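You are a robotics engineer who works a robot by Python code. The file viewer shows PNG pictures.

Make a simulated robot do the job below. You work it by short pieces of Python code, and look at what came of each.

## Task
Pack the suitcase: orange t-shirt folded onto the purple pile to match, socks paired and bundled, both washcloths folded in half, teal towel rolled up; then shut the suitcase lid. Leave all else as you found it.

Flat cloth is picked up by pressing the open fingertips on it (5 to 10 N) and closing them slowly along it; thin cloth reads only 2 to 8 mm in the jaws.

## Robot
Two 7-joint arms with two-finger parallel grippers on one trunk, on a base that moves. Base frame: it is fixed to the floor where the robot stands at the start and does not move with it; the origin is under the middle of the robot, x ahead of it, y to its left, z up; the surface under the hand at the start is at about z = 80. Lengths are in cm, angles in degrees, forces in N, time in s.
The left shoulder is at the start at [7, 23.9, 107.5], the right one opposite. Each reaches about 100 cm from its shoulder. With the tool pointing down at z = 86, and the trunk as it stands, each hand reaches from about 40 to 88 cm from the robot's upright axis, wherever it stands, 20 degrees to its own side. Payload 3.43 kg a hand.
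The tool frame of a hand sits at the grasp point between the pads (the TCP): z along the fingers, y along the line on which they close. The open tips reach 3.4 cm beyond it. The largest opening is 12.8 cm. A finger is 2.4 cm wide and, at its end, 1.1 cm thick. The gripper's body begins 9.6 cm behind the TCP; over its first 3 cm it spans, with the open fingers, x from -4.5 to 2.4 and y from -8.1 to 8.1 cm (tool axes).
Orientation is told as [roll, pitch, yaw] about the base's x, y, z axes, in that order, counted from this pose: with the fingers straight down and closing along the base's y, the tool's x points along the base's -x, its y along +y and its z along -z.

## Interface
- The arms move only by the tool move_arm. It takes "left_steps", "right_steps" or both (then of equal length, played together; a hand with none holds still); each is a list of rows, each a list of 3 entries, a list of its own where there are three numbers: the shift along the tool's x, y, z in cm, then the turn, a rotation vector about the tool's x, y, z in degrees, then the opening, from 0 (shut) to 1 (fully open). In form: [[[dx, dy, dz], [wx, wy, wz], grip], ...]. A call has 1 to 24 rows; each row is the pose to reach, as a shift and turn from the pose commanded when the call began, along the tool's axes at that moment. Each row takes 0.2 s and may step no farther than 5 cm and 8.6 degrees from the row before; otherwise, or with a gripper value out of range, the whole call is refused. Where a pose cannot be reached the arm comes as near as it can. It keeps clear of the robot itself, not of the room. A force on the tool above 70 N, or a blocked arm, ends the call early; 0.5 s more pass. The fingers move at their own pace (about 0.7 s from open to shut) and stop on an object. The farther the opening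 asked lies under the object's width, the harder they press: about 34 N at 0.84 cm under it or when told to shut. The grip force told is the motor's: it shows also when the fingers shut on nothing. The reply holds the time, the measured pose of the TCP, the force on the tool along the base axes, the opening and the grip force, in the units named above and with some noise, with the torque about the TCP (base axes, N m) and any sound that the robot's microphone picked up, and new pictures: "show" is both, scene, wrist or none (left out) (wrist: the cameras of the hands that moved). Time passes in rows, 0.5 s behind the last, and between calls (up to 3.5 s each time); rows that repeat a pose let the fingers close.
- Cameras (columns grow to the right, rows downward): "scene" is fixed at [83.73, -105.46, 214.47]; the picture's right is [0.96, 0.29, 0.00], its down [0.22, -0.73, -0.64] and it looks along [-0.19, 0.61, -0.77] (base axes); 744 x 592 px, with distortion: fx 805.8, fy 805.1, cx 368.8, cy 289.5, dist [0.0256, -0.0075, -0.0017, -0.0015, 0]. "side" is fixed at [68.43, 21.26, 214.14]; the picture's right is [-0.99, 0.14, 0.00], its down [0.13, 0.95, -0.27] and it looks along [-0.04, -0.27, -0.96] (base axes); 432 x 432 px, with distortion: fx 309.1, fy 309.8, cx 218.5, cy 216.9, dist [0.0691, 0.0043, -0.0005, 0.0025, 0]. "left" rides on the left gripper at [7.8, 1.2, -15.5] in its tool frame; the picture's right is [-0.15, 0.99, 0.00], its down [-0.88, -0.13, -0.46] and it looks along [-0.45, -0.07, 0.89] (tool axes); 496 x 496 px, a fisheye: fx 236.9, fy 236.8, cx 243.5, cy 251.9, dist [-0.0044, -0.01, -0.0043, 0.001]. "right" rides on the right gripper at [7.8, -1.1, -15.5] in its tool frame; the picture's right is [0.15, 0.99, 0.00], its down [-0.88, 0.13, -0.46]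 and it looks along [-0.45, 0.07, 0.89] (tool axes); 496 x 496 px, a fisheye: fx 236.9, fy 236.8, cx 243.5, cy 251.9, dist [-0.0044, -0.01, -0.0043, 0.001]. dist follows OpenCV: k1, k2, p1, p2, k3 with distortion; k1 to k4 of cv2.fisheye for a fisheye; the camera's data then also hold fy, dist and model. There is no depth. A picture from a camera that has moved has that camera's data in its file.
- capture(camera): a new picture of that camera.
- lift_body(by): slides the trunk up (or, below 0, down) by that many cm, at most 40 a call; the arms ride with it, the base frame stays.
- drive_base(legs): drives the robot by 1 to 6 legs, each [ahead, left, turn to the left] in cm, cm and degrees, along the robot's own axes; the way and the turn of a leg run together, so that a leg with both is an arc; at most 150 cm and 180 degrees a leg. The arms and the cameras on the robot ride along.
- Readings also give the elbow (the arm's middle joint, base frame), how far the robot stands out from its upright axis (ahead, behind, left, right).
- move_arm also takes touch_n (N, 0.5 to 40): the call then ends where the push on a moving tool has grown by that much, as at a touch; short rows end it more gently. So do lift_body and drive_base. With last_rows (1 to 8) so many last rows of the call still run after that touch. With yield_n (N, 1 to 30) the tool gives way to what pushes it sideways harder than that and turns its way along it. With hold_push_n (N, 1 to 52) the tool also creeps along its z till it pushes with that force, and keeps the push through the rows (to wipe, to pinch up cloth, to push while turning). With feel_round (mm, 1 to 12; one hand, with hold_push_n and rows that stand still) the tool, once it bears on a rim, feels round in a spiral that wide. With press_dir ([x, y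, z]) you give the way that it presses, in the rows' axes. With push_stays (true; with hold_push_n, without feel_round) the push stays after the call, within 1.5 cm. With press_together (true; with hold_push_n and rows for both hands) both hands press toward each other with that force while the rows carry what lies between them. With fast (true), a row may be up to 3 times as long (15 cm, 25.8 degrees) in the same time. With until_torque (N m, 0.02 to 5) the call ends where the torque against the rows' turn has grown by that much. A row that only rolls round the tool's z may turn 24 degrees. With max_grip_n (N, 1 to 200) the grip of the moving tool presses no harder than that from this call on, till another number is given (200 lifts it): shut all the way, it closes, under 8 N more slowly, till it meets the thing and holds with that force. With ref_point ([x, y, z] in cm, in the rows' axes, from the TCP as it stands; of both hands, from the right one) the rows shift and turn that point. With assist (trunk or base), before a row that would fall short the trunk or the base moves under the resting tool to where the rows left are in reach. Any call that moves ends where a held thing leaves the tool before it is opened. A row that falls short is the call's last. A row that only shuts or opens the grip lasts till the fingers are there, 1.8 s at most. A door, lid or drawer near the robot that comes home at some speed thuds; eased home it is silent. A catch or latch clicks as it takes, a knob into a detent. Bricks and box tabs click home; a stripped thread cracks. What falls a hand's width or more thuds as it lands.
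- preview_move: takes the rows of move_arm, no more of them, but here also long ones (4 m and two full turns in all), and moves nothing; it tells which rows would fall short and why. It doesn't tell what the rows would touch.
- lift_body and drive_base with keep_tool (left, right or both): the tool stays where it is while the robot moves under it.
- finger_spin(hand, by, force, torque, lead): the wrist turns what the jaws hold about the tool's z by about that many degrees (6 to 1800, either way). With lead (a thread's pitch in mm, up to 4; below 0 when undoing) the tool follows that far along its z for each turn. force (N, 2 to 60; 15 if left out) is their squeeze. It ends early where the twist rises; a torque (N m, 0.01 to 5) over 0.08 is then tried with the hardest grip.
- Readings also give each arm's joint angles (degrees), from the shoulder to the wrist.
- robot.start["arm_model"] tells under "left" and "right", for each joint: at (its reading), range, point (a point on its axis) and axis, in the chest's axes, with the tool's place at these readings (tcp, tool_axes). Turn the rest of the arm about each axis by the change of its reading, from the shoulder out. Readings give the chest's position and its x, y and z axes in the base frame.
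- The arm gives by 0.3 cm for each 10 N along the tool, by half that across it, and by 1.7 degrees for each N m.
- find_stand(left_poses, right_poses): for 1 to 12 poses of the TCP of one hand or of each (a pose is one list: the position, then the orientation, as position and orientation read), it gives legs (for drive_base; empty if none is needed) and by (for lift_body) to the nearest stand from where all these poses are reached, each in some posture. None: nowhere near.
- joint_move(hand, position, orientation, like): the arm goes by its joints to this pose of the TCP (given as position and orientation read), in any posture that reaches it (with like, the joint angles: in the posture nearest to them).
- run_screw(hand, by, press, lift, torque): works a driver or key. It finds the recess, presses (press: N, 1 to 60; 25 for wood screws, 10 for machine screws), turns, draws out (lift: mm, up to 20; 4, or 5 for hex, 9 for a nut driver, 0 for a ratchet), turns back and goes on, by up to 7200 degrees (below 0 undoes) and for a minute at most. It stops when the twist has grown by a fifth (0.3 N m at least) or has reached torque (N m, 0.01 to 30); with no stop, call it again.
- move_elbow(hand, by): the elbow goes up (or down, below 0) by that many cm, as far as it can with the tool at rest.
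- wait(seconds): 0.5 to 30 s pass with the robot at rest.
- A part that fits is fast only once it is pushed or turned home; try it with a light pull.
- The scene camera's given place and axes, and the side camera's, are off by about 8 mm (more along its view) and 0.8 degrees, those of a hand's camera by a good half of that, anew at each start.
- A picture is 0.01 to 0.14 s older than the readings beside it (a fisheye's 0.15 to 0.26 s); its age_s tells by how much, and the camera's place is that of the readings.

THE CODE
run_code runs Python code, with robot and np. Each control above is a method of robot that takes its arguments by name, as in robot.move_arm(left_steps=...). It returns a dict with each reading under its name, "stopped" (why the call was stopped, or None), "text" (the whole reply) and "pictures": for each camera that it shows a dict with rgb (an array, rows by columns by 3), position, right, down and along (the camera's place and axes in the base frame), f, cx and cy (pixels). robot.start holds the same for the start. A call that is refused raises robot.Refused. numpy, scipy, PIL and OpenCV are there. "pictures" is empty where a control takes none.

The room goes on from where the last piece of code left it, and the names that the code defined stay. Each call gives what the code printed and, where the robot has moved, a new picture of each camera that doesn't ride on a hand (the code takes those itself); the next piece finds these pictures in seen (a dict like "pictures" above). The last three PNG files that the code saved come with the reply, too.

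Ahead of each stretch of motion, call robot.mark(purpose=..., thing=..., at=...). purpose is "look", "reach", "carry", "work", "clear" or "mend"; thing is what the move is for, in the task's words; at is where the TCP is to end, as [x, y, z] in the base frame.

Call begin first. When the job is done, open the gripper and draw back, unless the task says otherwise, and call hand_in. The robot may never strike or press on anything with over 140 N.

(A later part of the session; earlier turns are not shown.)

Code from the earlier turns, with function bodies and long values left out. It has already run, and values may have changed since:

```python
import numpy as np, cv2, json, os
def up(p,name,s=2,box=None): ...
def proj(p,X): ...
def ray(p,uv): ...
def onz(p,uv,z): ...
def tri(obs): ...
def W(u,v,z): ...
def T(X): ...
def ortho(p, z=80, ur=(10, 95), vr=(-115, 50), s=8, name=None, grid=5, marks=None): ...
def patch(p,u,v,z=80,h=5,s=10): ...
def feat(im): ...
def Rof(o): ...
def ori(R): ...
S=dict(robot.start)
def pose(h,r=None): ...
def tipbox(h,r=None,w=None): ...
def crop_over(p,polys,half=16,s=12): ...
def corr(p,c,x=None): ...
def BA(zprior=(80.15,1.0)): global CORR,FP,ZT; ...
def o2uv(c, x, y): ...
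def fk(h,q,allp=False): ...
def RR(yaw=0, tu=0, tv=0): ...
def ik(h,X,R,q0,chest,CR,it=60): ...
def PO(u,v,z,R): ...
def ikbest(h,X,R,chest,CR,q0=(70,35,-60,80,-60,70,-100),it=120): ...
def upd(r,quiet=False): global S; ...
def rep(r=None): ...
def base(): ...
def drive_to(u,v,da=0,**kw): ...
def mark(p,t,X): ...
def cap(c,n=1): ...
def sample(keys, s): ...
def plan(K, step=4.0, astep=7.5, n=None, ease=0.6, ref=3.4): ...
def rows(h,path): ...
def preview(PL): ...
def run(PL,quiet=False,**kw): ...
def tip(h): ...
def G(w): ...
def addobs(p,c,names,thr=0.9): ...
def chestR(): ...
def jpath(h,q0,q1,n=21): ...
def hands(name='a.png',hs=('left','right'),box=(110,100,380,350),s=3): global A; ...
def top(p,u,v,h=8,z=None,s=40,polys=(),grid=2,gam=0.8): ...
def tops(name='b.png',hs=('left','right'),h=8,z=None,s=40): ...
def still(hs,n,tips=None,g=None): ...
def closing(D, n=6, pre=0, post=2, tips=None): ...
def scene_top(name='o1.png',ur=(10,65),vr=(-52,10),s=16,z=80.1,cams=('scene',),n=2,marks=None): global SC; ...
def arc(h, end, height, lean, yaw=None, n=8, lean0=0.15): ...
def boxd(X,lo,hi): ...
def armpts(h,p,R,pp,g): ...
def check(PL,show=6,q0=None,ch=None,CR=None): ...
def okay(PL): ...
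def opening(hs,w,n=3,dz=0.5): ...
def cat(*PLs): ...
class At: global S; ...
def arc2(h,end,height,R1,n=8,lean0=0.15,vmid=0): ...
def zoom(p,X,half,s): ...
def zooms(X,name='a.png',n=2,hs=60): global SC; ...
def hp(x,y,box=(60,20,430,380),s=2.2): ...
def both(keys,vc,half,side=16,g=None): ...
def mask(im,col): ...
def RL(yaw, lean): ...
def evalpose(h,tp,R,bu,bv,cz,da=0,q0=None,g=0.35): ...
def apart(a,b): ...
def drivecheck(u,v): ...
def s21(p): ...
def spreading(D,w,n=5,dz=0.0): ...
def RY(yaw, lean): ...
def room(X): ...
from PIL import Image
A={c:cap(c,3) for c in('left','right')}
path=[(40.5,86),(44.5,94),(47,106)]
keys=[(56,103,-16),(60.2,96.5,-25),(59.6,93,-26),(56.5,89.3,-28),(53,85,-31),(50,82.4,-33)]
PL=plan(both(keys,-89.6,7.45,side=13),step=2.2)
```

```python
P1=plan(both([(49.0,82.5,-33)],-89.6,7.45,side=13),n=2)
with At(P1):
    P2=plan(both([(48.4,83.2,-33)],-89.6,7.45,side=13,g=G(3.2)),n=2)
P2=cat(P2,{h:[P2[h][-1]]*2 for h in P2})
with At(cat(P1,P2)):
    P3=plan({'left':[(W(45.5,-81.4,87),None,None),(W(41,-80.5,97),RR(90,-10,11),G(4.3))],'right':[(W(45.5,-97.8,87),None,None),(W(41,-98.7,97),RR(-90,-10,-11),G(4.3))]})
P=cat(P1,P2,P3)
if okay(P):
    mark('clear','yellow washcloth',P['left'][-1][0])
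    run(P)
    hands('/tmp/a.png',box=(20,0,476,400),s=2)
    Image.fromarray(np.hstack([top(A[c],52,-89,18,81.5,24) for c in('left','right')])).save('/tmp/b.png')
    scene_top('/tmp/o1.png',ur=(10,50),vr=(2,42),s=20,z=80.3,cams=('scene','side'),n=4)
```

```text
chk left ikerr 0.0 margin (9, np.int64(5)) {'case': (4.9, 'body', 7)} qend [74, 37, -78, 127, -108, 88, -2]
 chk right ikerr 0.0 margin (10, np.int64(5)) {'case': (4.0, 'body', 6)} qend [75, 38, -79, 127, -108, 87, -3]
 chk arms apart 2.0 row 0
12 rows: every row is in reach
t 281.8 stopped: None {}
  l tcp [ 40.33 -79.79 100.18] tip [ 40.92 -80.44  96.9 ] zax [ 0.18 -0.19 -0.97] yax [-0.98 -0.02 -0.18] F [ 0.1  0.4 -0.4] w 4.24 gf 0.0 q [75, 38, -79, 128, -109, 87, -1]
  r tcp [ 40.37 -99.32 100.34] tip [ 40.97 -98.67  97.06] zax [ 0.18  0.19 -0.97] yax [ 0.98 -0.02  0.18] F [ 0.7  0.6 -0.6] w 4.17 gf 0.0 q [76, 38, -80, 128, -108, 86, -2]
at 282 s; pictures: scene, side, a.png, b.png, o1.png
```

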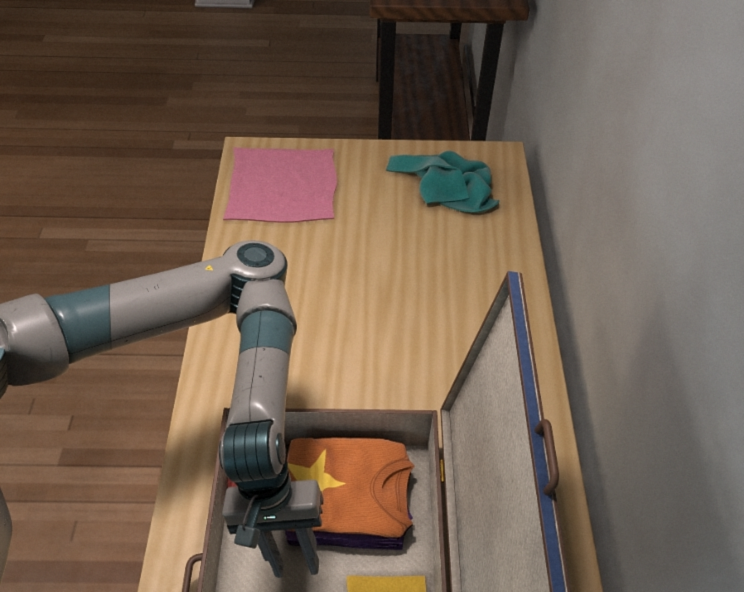

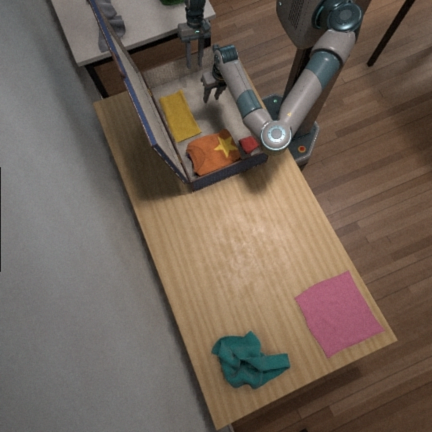

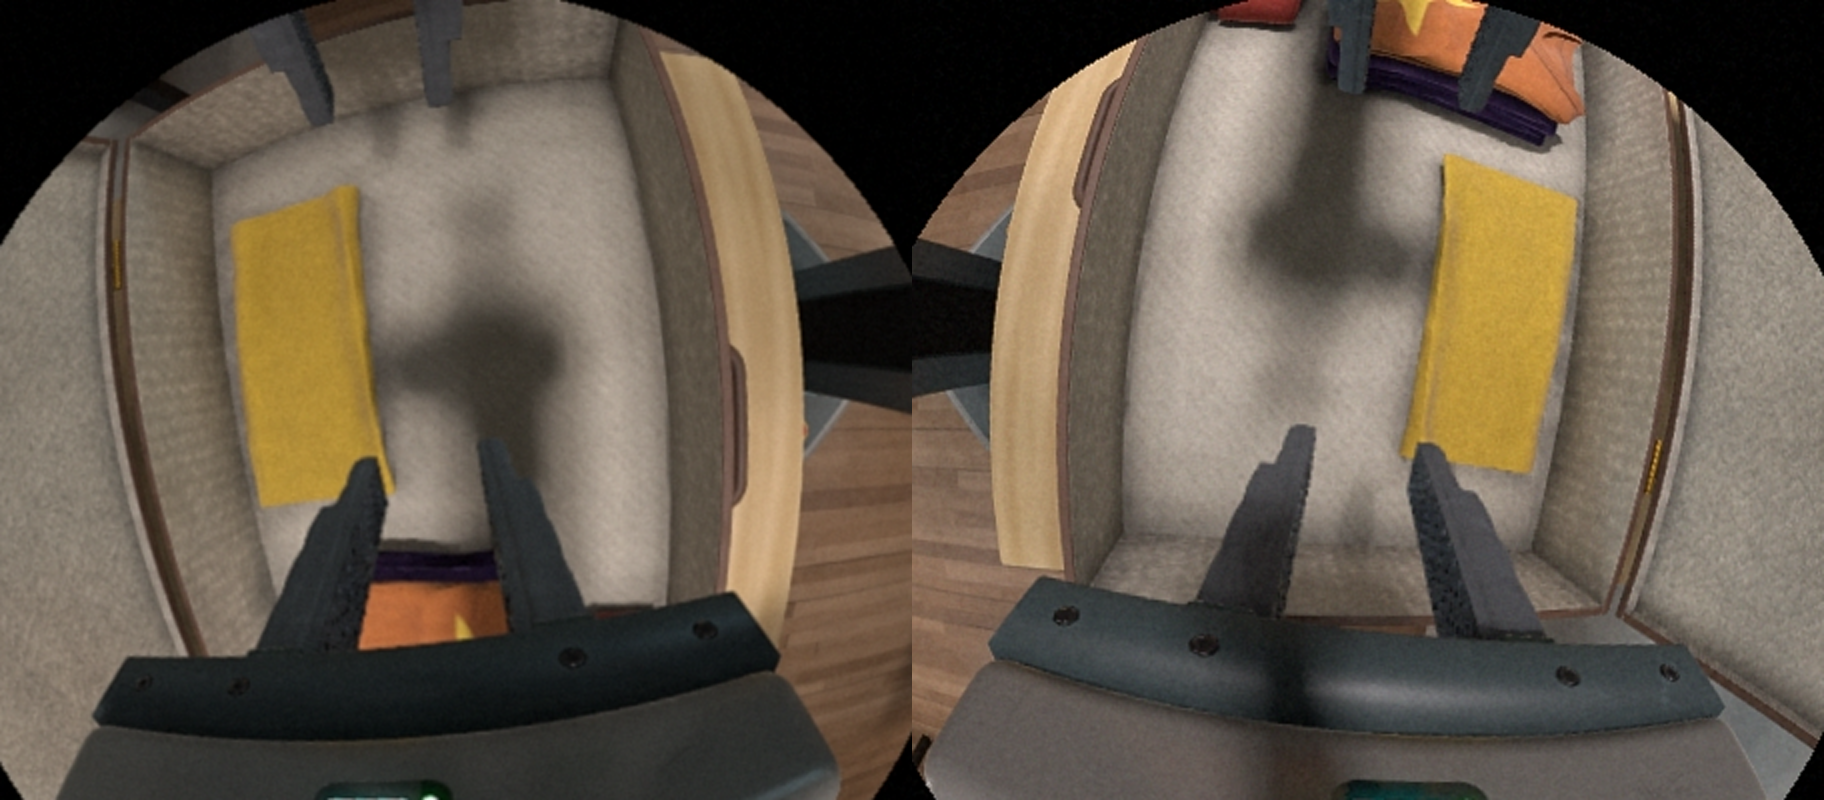

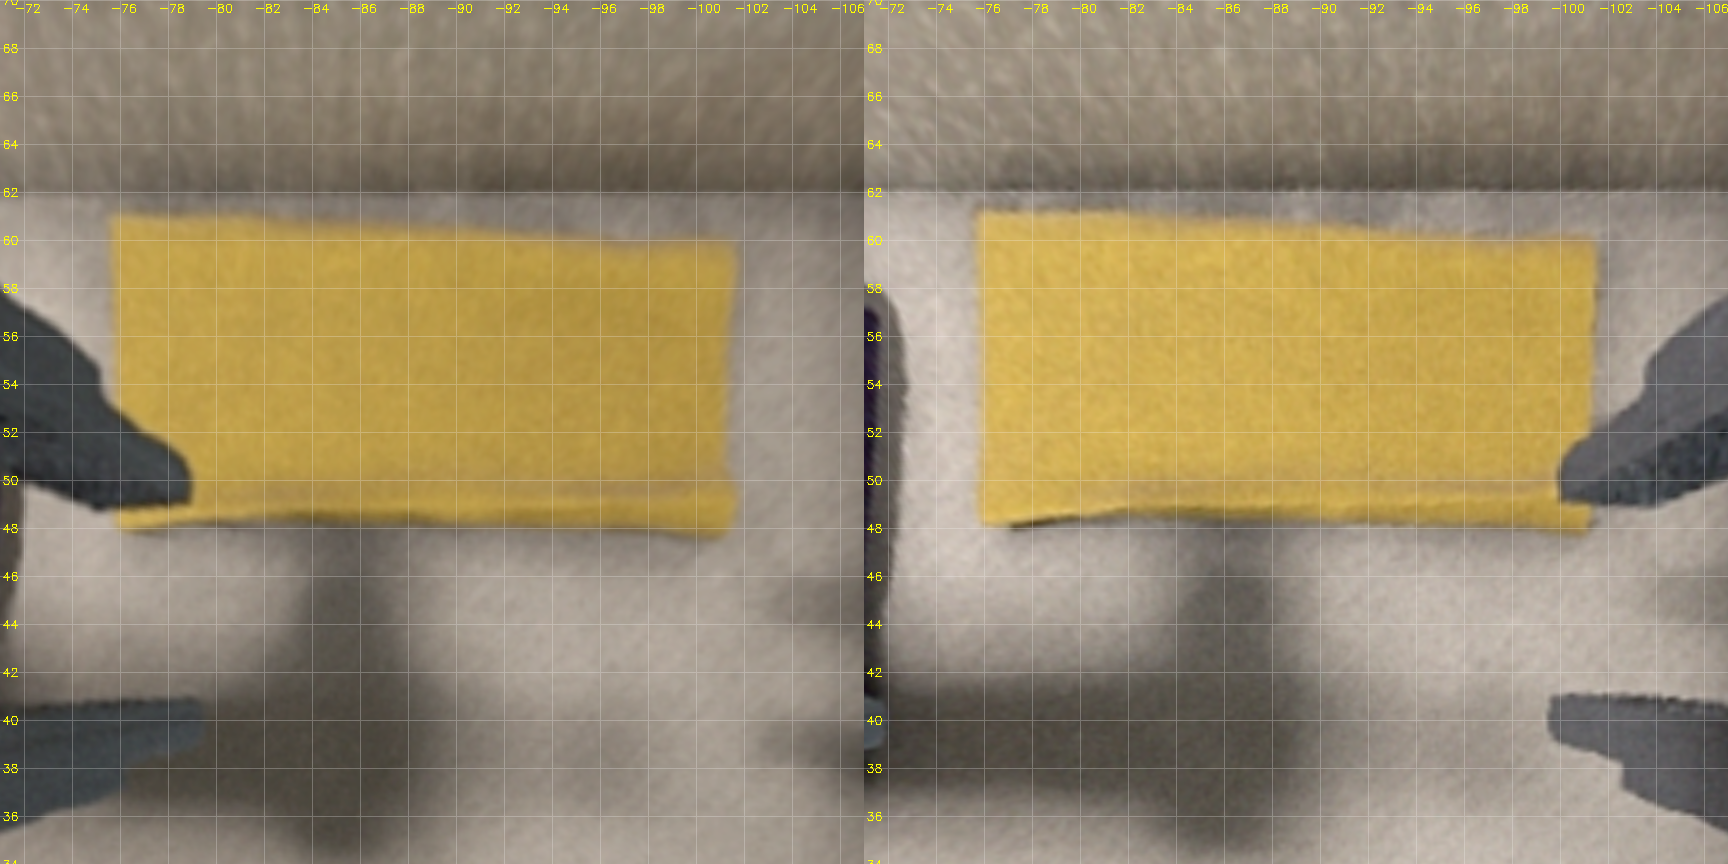

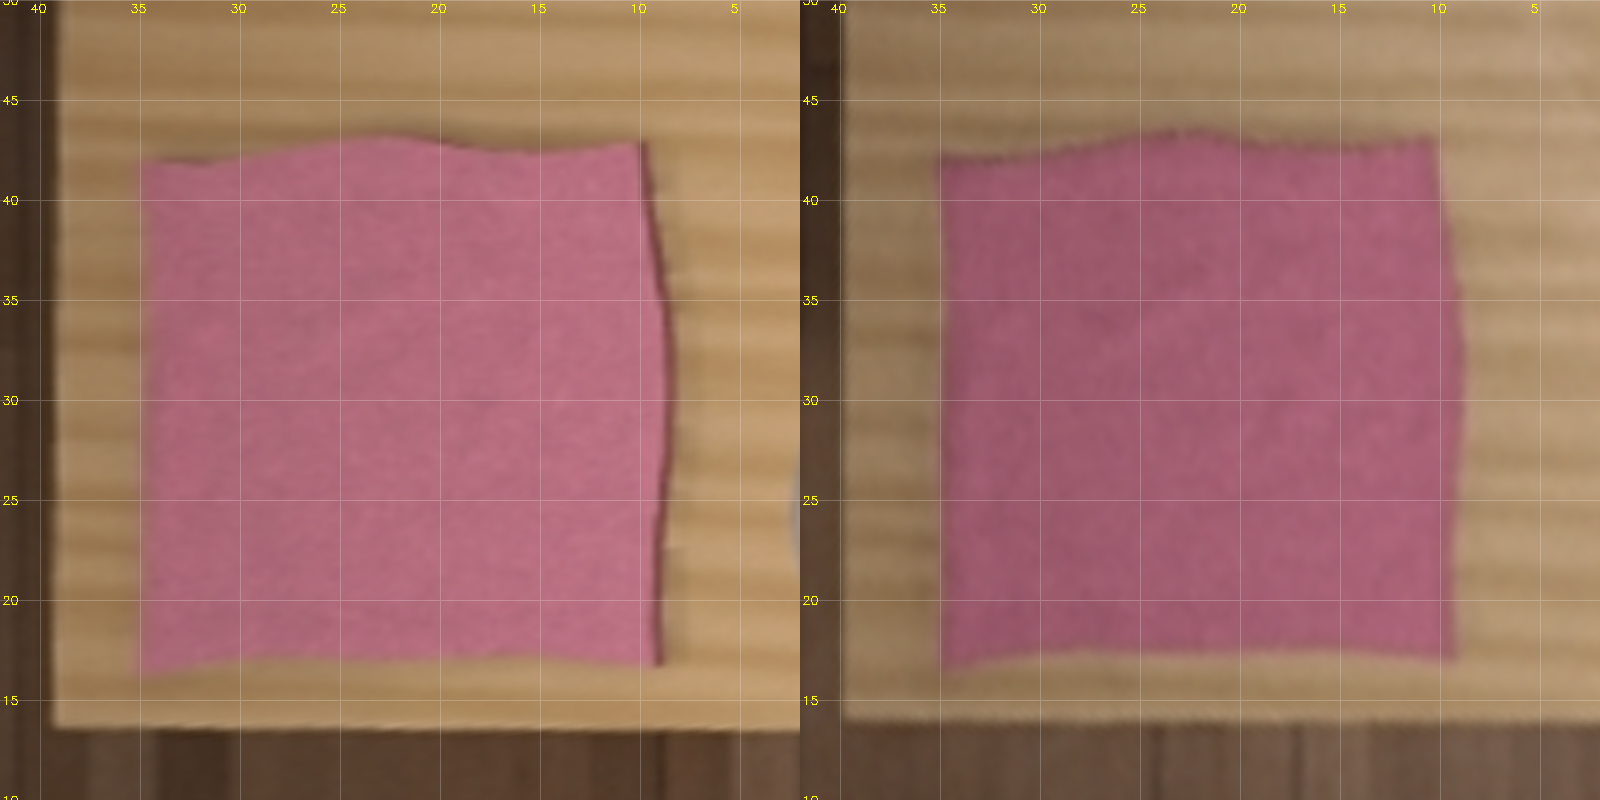

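```python
if drivecheck(-13,21.9)>2:
    mark('reach','pink washcloth',W(29.8,29.4,84))
    drive_to(-13,21.9)
    hands('/tmp/a.png',box=(20,0,476,400),s=2)
    Image.fromarray(np.hstack([top(A[c],30,22,18,80.4,24) for c in('left','right')])).save('/tmp/b.png')
```

```text
drive clearance {'case': 6.7, 'lid': 20.1, 'wall': 46.3, 'table': 18.3, 'sidetable': 18.6}
t 287.3 stopped: None {}
  l tcp [ 37.36  32.05 100.18] tip [37.95 31.39 96.9 ] zax [ 0.18 -0.2  -0.96] yax [-0.98 -0.02 -0.18] F [0.1 0.3 0.1] w 4.24 gf 0.1 q [75, 38, -79, 128, -109, 87, -1]
  r tcp [ 37.41  12.53 100.32] tip [38.   13.17 97.03] zax [ 0.17  0.19 -0.97] yax [ 0.98 -0.02  0.17] F [ 0.6  0.7 -0.3] w 4.17 gf 0.0 q [76, 38, -80, 128, -108, 86, -2]
base (array([-13.22398952,  22.48512845]), np.float64(-0.4499999999999993)) [-18.42, 18.24, 127.46]
at 287 s; pictures: scene, side, a.png, b.png
```

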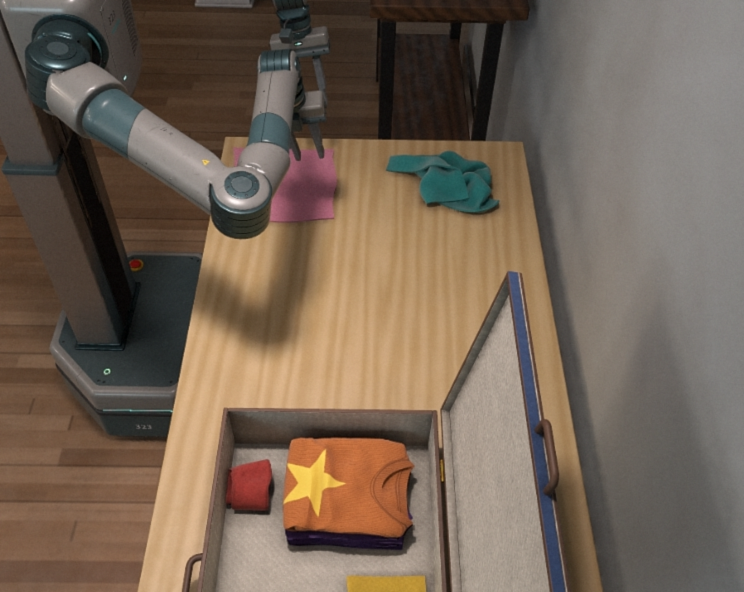

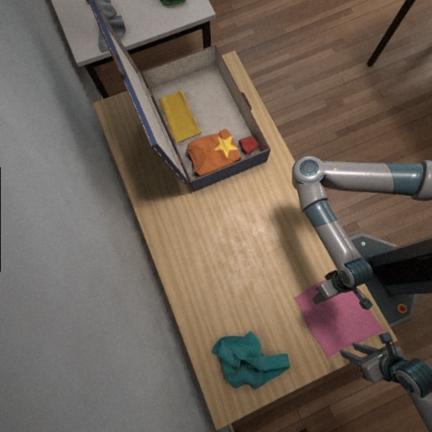

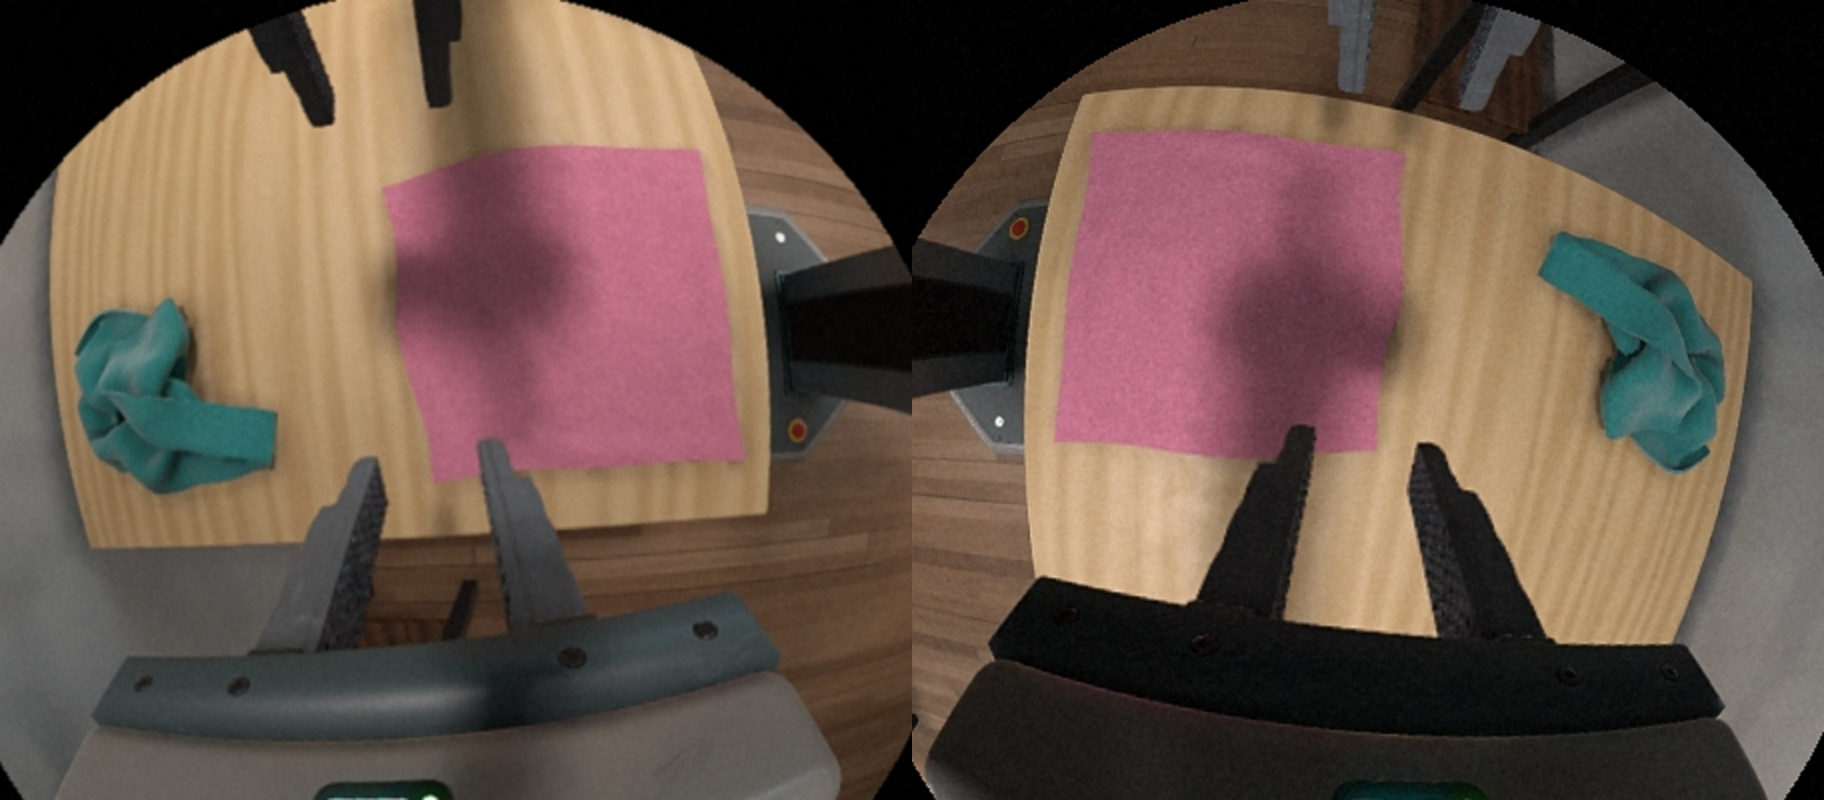

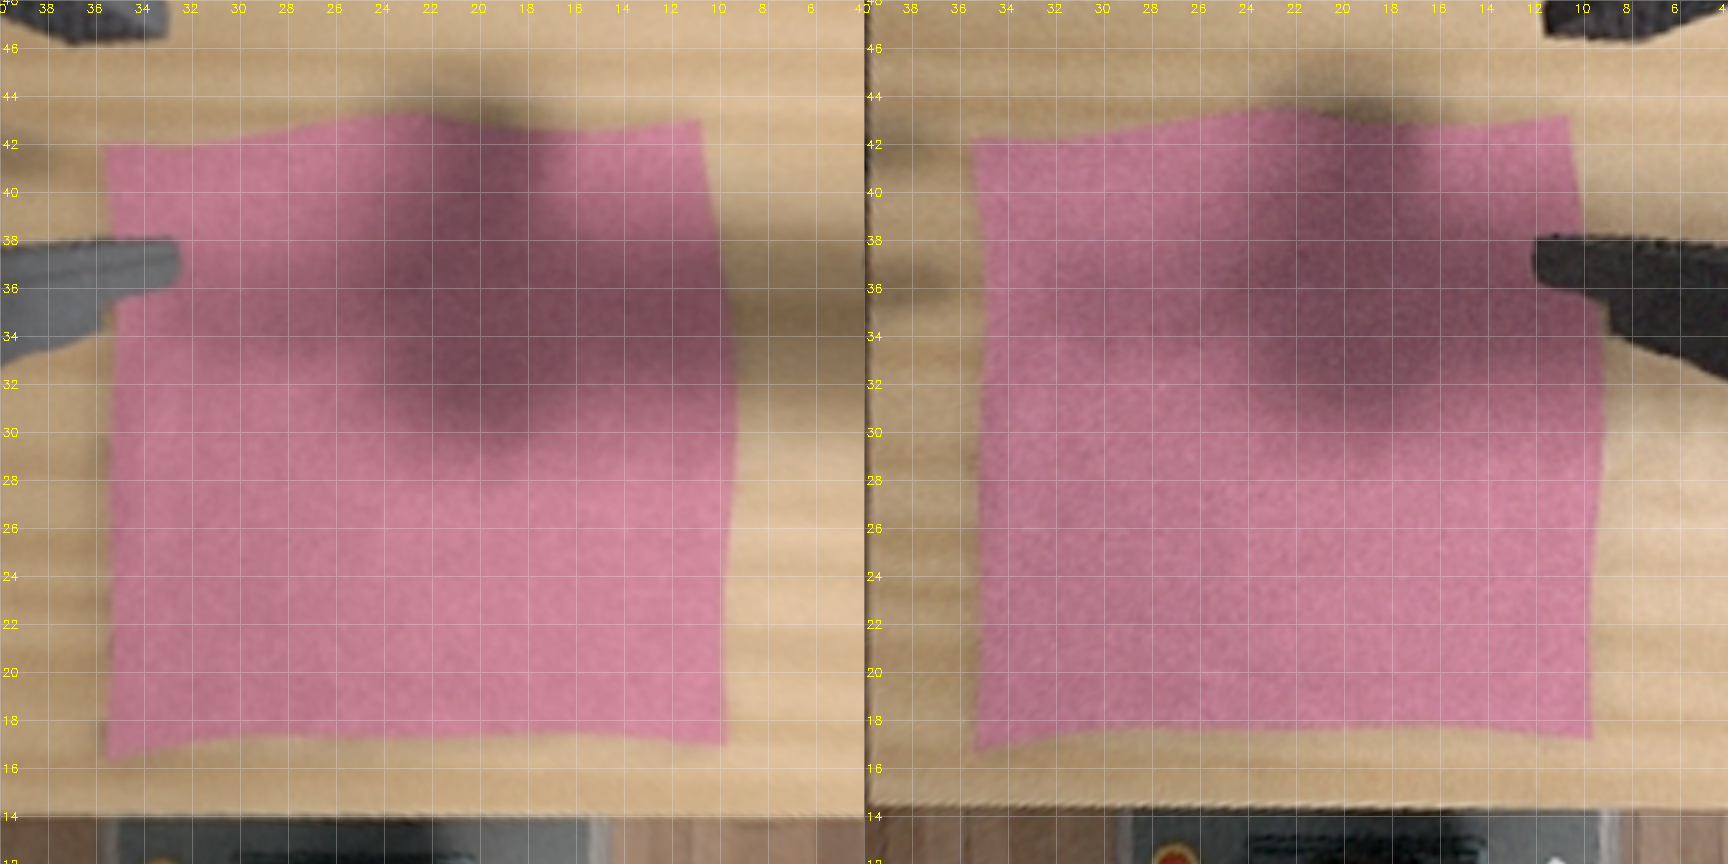

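```python
TW=[cap('left',4),cap('right',4)]
PL=plan({'left':[(W(31.5,30.4,86),RR(90,0,13),G(4.3)),(W(29.85,30.1,81.4),RR(90,0,13),G(4.3))],'right':[(W(31.7,14.2,86),RR(-90,0,-13),G(4.3)),(W(30.1,14.5,81.4),RR(-90,0,-13),G(4.3))]},step=3)
if okay(PL):
    mark('reach','pink washcloth',PL['left'][-1][0])
    run(PL)
    P=closing({'left':np.zeros(3),'right':np.zeros(3)},n=8,pre=4,post=3,tips={'left':W(29.9,30.0,80.9),'right':W(30.15,14.6,80.9)})
    run(P,hold_push_n=7)
    hands('/tmp/a.png',box=(60,20,440,390),s=2.4)
```

```text
chk left ikerr 0.0 margin (15, np.int64(4)) {} qend [59, 37, -87, 125, -119, 78, -3]
 chk right ikerr 0.0 margin (16, np.int64(4)) {} qend [60, 37, -88, 124, -118, 77, -4]
 chk arms apart 3.4 row 6
7 rows: every row is in reach
t 290.0 stopped: None {}
  l tcp [29.85 30.81 84.7 ] tip [29.85 30.06 81.38] zax [ 0.   -0.22 -0.98] yax [-1.  0. -0.] F [0.4 0.6 0. ] w 4.24 gf 0.0 q [59, 37, -87, 126, -119, 78, -2]
  r tcp [30.09 13.59 84.7 ] tip [30.09 14.36 81.39] zax [ 0.    0.23 -0.97] yax [1. 0. 0.] F [0.2 0.8 0. ] w 4.17 gf 0.1 q [60, 38, -88, 125, -119, 77, -4]
t 298.1 stopped: None {}
  l tcp [29.99 30.56 83.88] tip [29.98 29.8  80.57] zax [-0.   -0.22 -0.97] yax [-1.  0.  0.] F [-0.2  1.4  6.8] w 0.6 gf 4.1 q [58, 37, -87, 124, -120, 78, -3]
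  r tcp [30.11 14.03 83.86] tip [30.11 14.8  80.55] zax [ 0.    0.23 -0.97] yax [1.   0.01 0.  ] F [ 0.5 -0.7  6.7] w 0.72 gf 4.6 q [59, 37, -88, 124, -120, 77, -4]
at 298 s; pictures: scene, side, a.png
```

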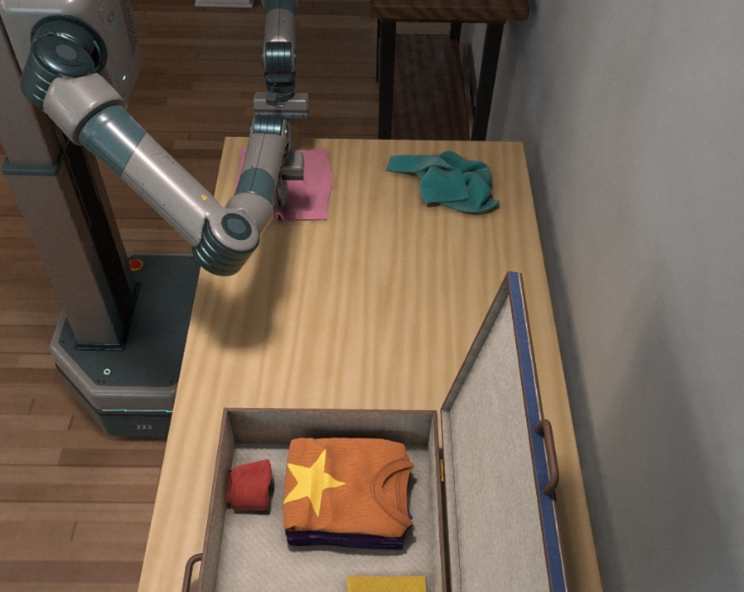

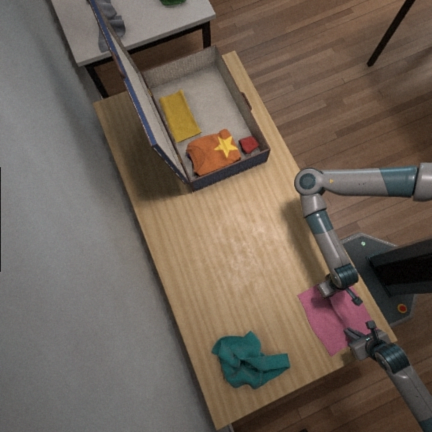

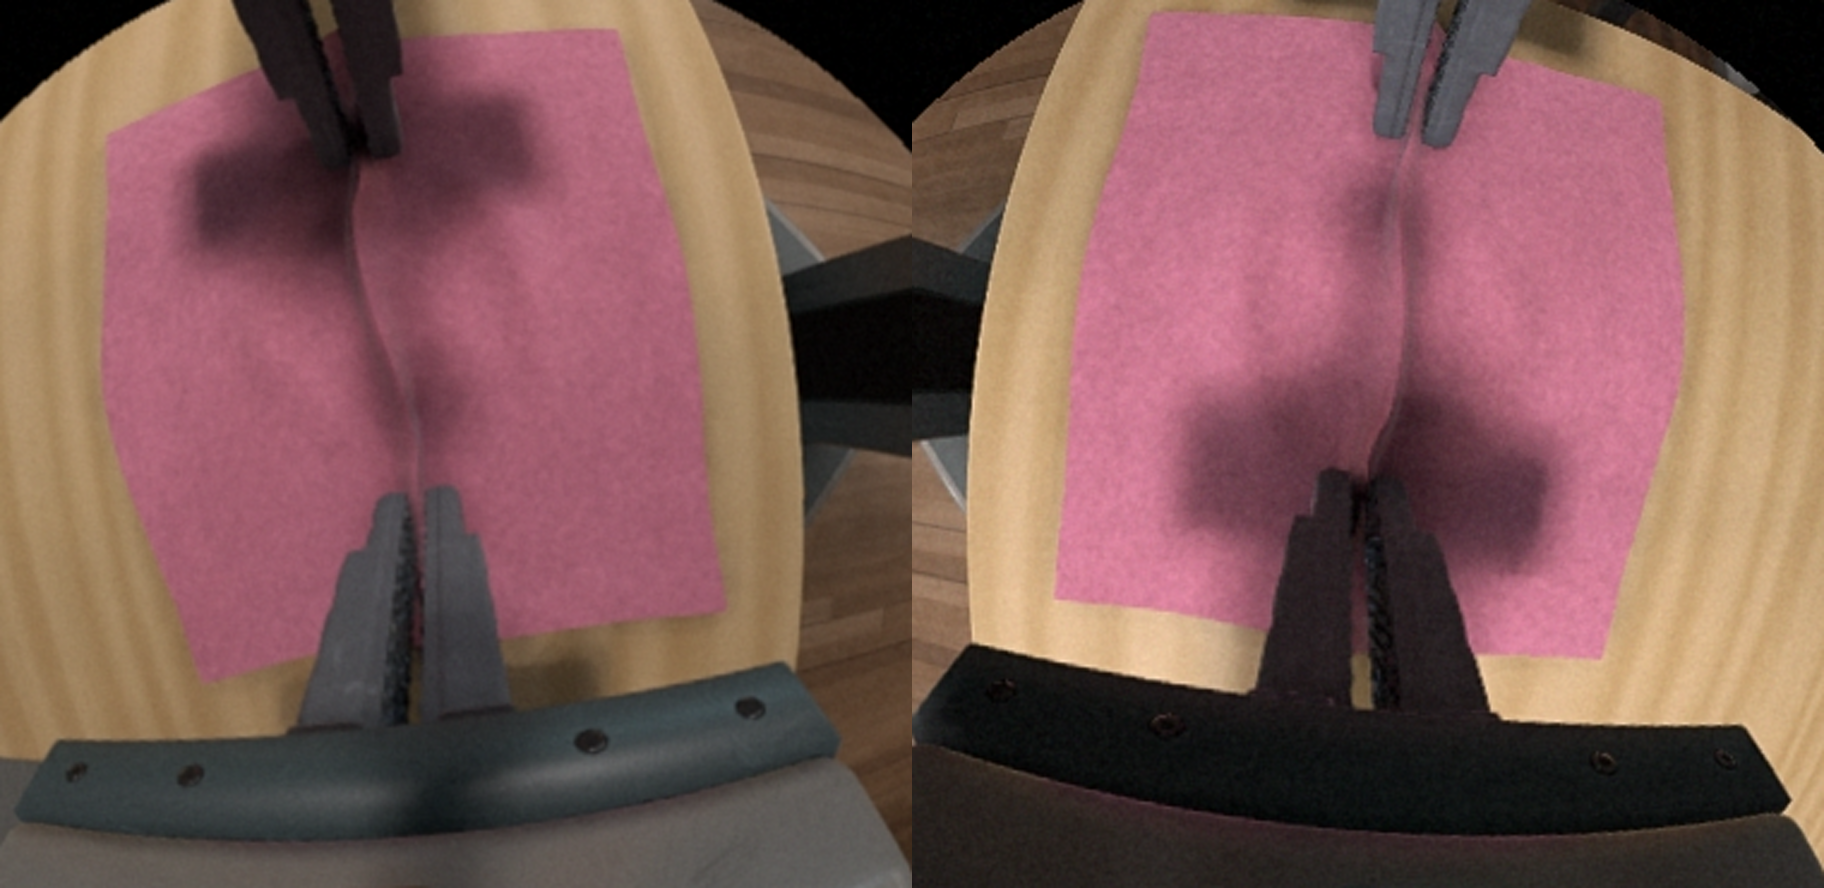

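```python
PL=plan(both([(30.5,88,0),(32,96,3),(34,106,6)],22.3,7.65,side=13),step=2.8)
if okay(PL):
    mark('work','pink washcloth',PL['left'][-1][0])
    run(PL)
    TW+=[cap('left',4),cap('right',4)]
    hands('/tmp/a.png',box=(60,20,440,390),s=2.4)
    if min(S['left_grip_width'],S['right_grip_width'])>0.25 and drivecheck(-11,-88.5)>2:
        mark('carry','pink washcloth',W(36,-81,109))
        drive_to(-11,-88.5)
        hands('/tmp/b.png',box=(20,0,476,400),s=2)
        zooms(W(36,-89,100),'/tmp/d.png',n=4,hs=80)
```

```text
chk left ikerr 0.0 margin (15, np.int64(4)) {} qend [82, 35, -72, 121, -82, 92, -3]
 chk right ikerr 0.0 margin (16, np.int64(4)) {} qend [83, 35, -73, 121, -81, 92, -4]
 chk arms apart 2.8 row 0
11 rows: every row is in reach
t 301.0 stopped: None {}
  l tcp [ 34.26  30.77 108.99] tip [ 33.93  29.99 105.7 ] zax [-0.1  -0.23 -0.97] yax [-1.    0.02  0.1 ] F [ 0.2  0.7 -0.1] w 0.39 gf 34.2 q [81, 35, -71, 122, -82, 93, -3]
  r tcp [ 34.46  13.86 109.  ] tip [ 34.11  14.63 105.71] zax [-0.1   0.23 -0.97] yax [ 0.99  0.01 -0.1 ] F [-0.6  1.3 -0.8] w 0.4 gf 33.7 q [82, 35, -72, 121, -82, 92, -4]
drive clearance {'case': 15.9, 'lid': 22.3, 'wall': 46.9, 'table': 27.6, 'sidetable': 20.3}
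t 307.4 stopped: None {}
  l tcp [ 37.71 -77.46 108.98] tip [ 37.4  -78.23 105.68] zax [-0.09 -0.23 -0.97] yax [-0.99 -0.02  0.1 ] F [0.6 0.7 0.2] w 0.39 gf 34.1 q [82, 35, -71, 122, -82, 93, -2]
  r tcp [ 38.5  -94.33 108.98] tip [ 38.13 -93.57 105.69] zax [-0.11  0.22 -0.97] yax [ 0.99  0.04 -0.1 ] F [ 0.4  1.6 -0.5] w 0.4 gf 33.6 q [82, 35, -72, 121, -82, 92, -3]
base (array([ -9.28613853, -87.21011771]), np.float64(1.6500000000000021)) [16.36, -86.24, 127.44]
at 309 s; pictures: scene, side, a.png, b.png, d.png
```

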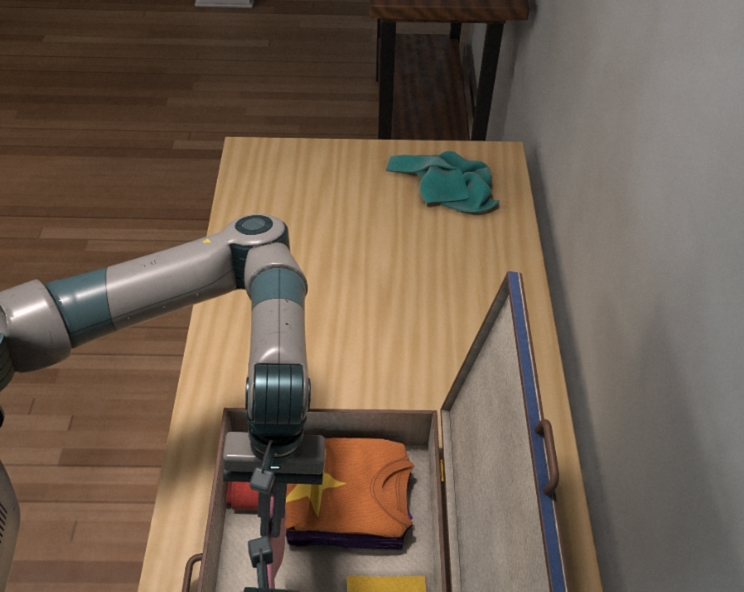

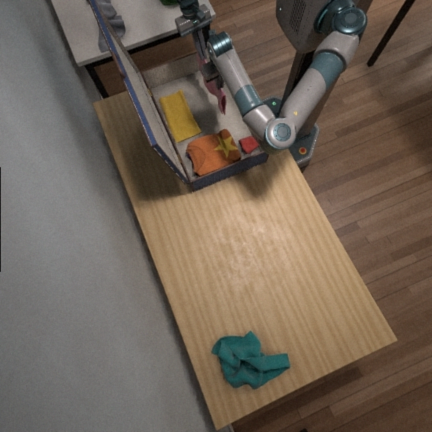

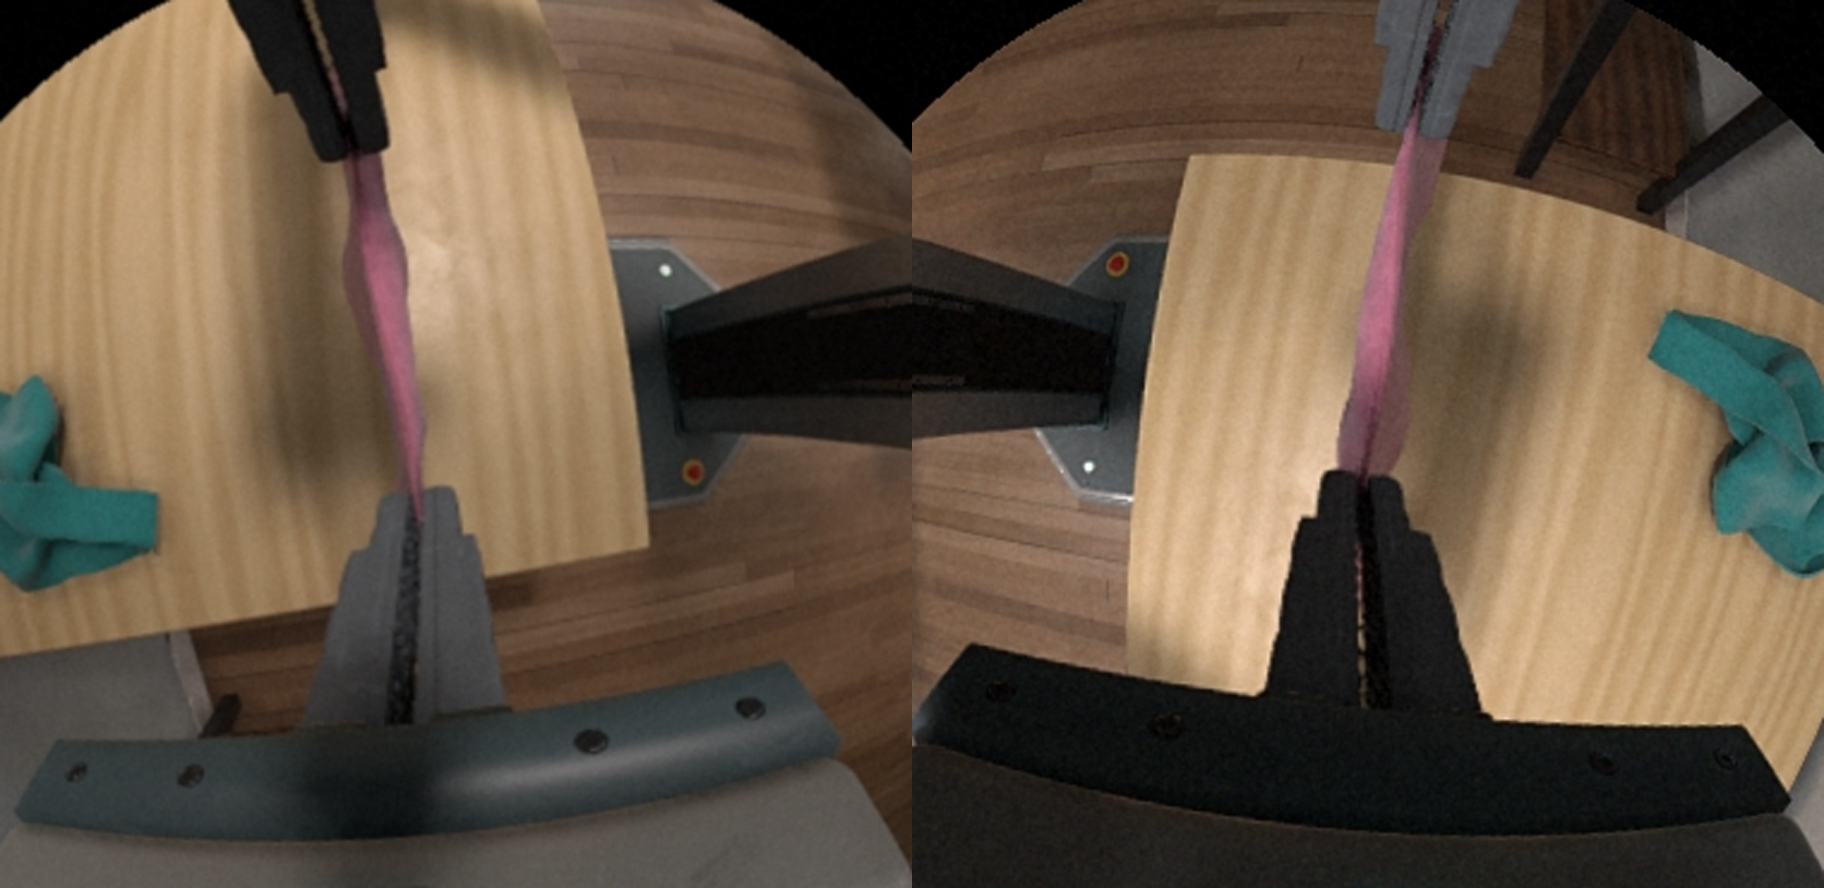

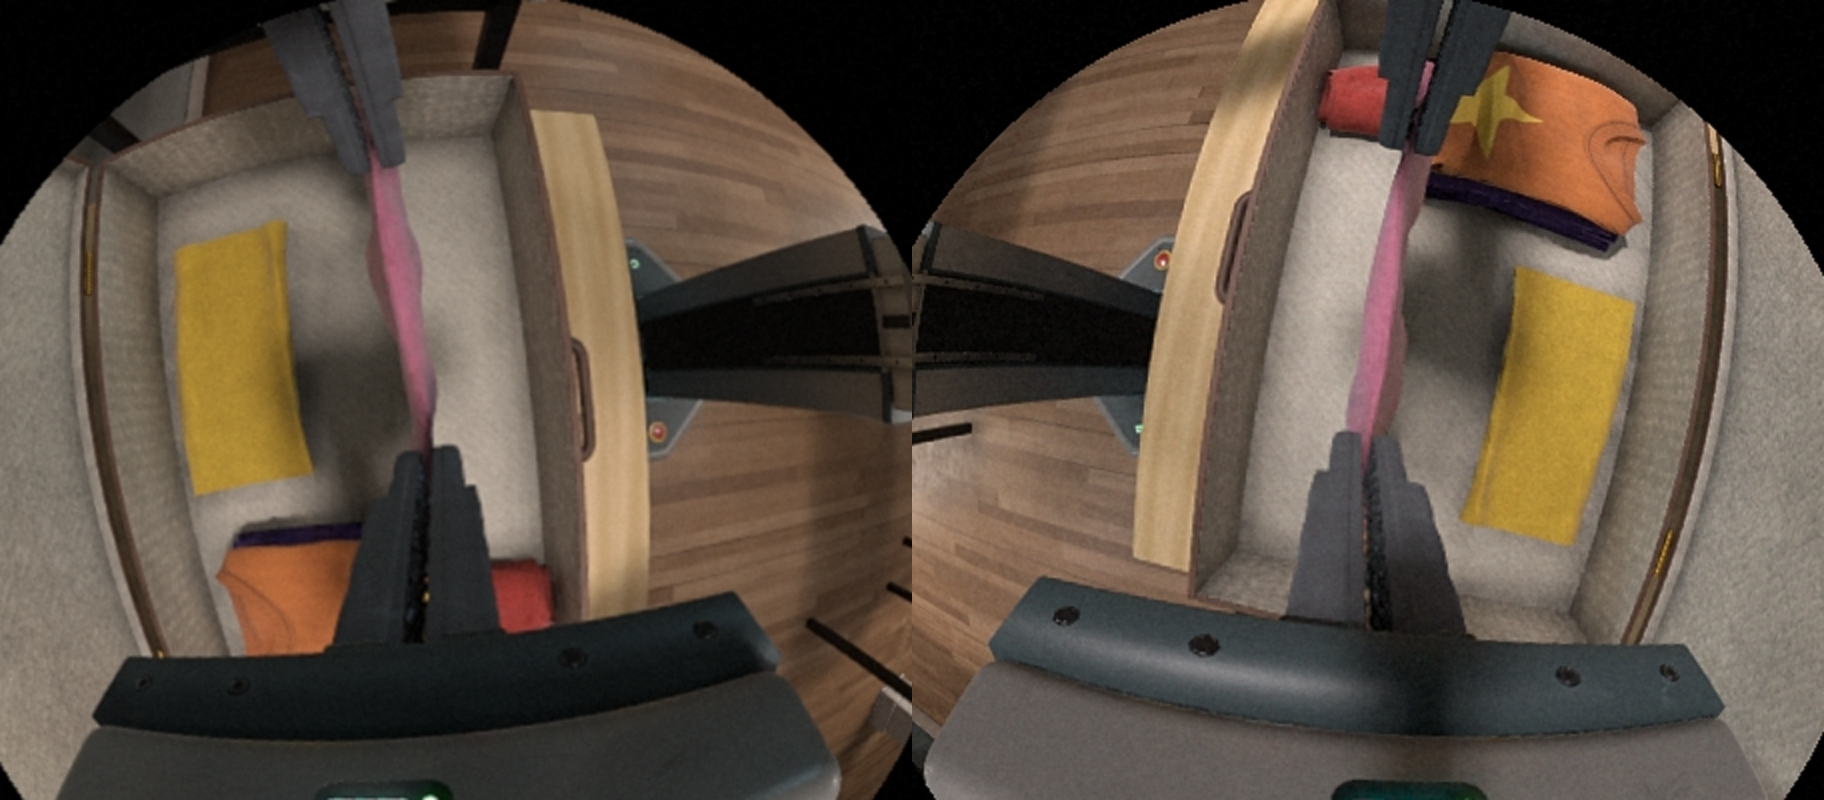

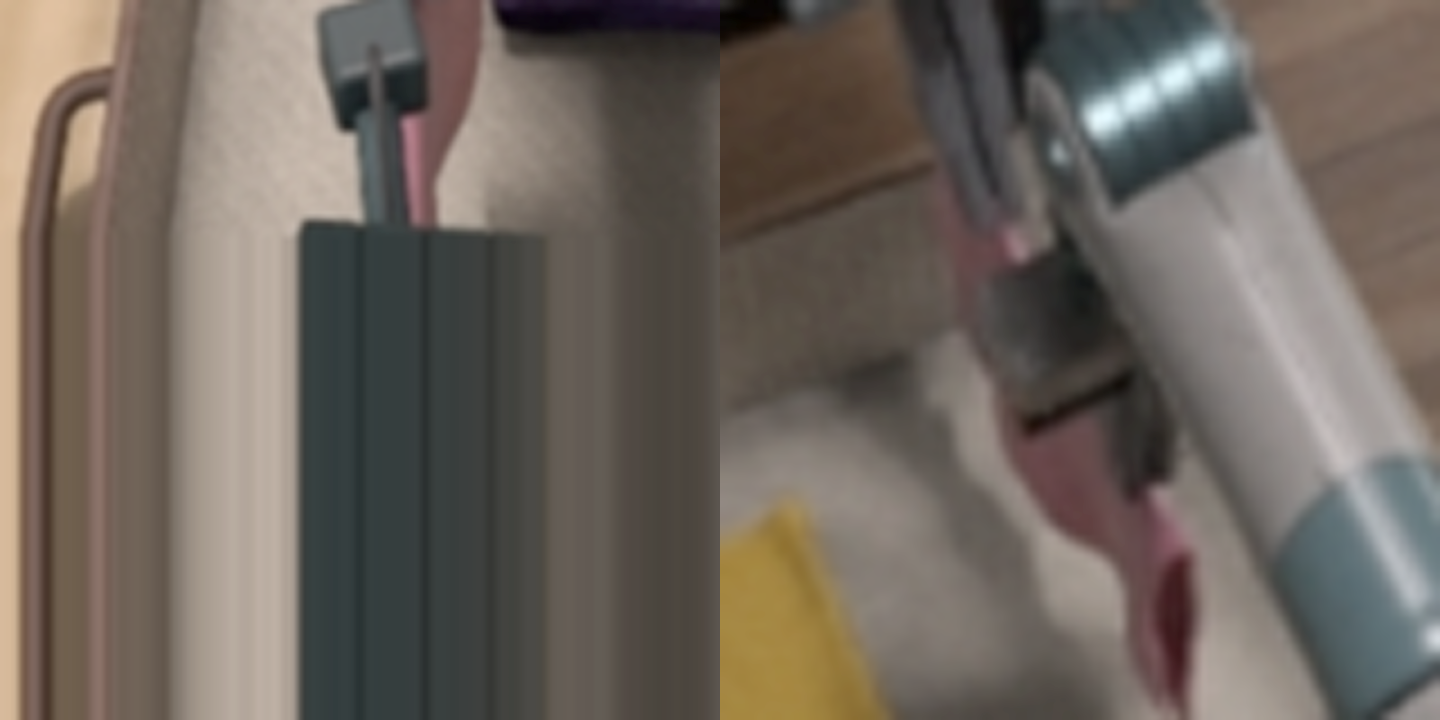

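```python
for c in('left','right'):
    im=ortho(A[c],z=81.5,ur=(44,66),vr=(-108,-72),s=10,grid=0);m=mask(im,'yellow');ys,xs=np.nonzero(m)
    print(c,66-np.percentile(ys,[0.5,99.5])/10,-72-np.percentile(xs,[0.5,99.5])/10)
keys=[(34,100,11),(33.2,95.5,14),(34.5,92.5,17),(38,88.8,20),(42,84.8,23),(45.2,82.4,25)]
PL=plan(both(keys,-88.6,7.65,side=13),step=2.2)
print(len(PL['left']))
print(okay(PL))
```

```text
left [60.6 48.3] [ -76.1 -101. ]
right [60.7 48.5] [ -76.1 -101. ]
16
 chk left ikerr 0.0 margin (21, np.int64(4)) {'case': (3.5, 'body', 15), 'lid': (4.3, 'fore', 15)} qend [65, 21, -81, 77, -85, 89, -37]
 chk right ikerr 0.0 margin (18, np.int64(4)) {'case': (3.5, 'body', 15), 'lid': (4.3, 'fore', 15)} qend [64, 28, -81, 82, -84, 88, -37]
 chk arms apart 2.9 row 15
16 rows: every row is in reach
True
at 309 s; pictures: scene, side
```

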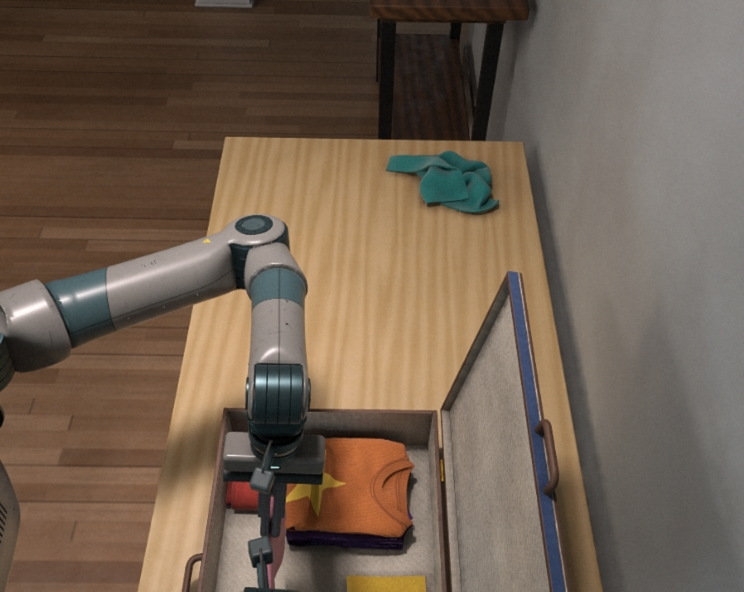

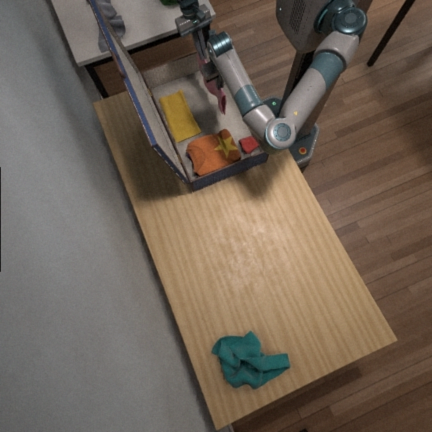

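```python
mark('carry','pink washcloth',PL['left'][-1][0])
run(PL)
hands('/tmp/a.png',box=(20,0,476,400),s=2)
Image.fromarray(np.hstack([top(A[c],43,-89,18,81.5,24,tipbox('left')+tipbox('right')) for c in('left','right')])).save('/tmp/b.png')
```

```text
t 313.1 stopped: None {}
  l tcp [ 46.57 -80.26  85.38] tip [ 45.15 -81.01  82.38] zax [-0.42 -0.22 -0.88] yax [-0.91  0.04  0.42] F [-0.1  2.4  1.3] w 0.39 gf 33.9 q [65, 22, -80, 79, -85, 90, -37]
  r tcp [ 46.57 -97.08  85.42] tip [ 45.16 -96.33  82.42] zax [-0.41  0.22 -0.88] yax [ 0.91  0.05 -0.42] F [-0.6  1.8 -0.2] w 0.39 gf 33.7 q [64, 29, -80, 83, -85, 89, -36]
at 313 s; pictures: scene, side, a.png, b.png
```

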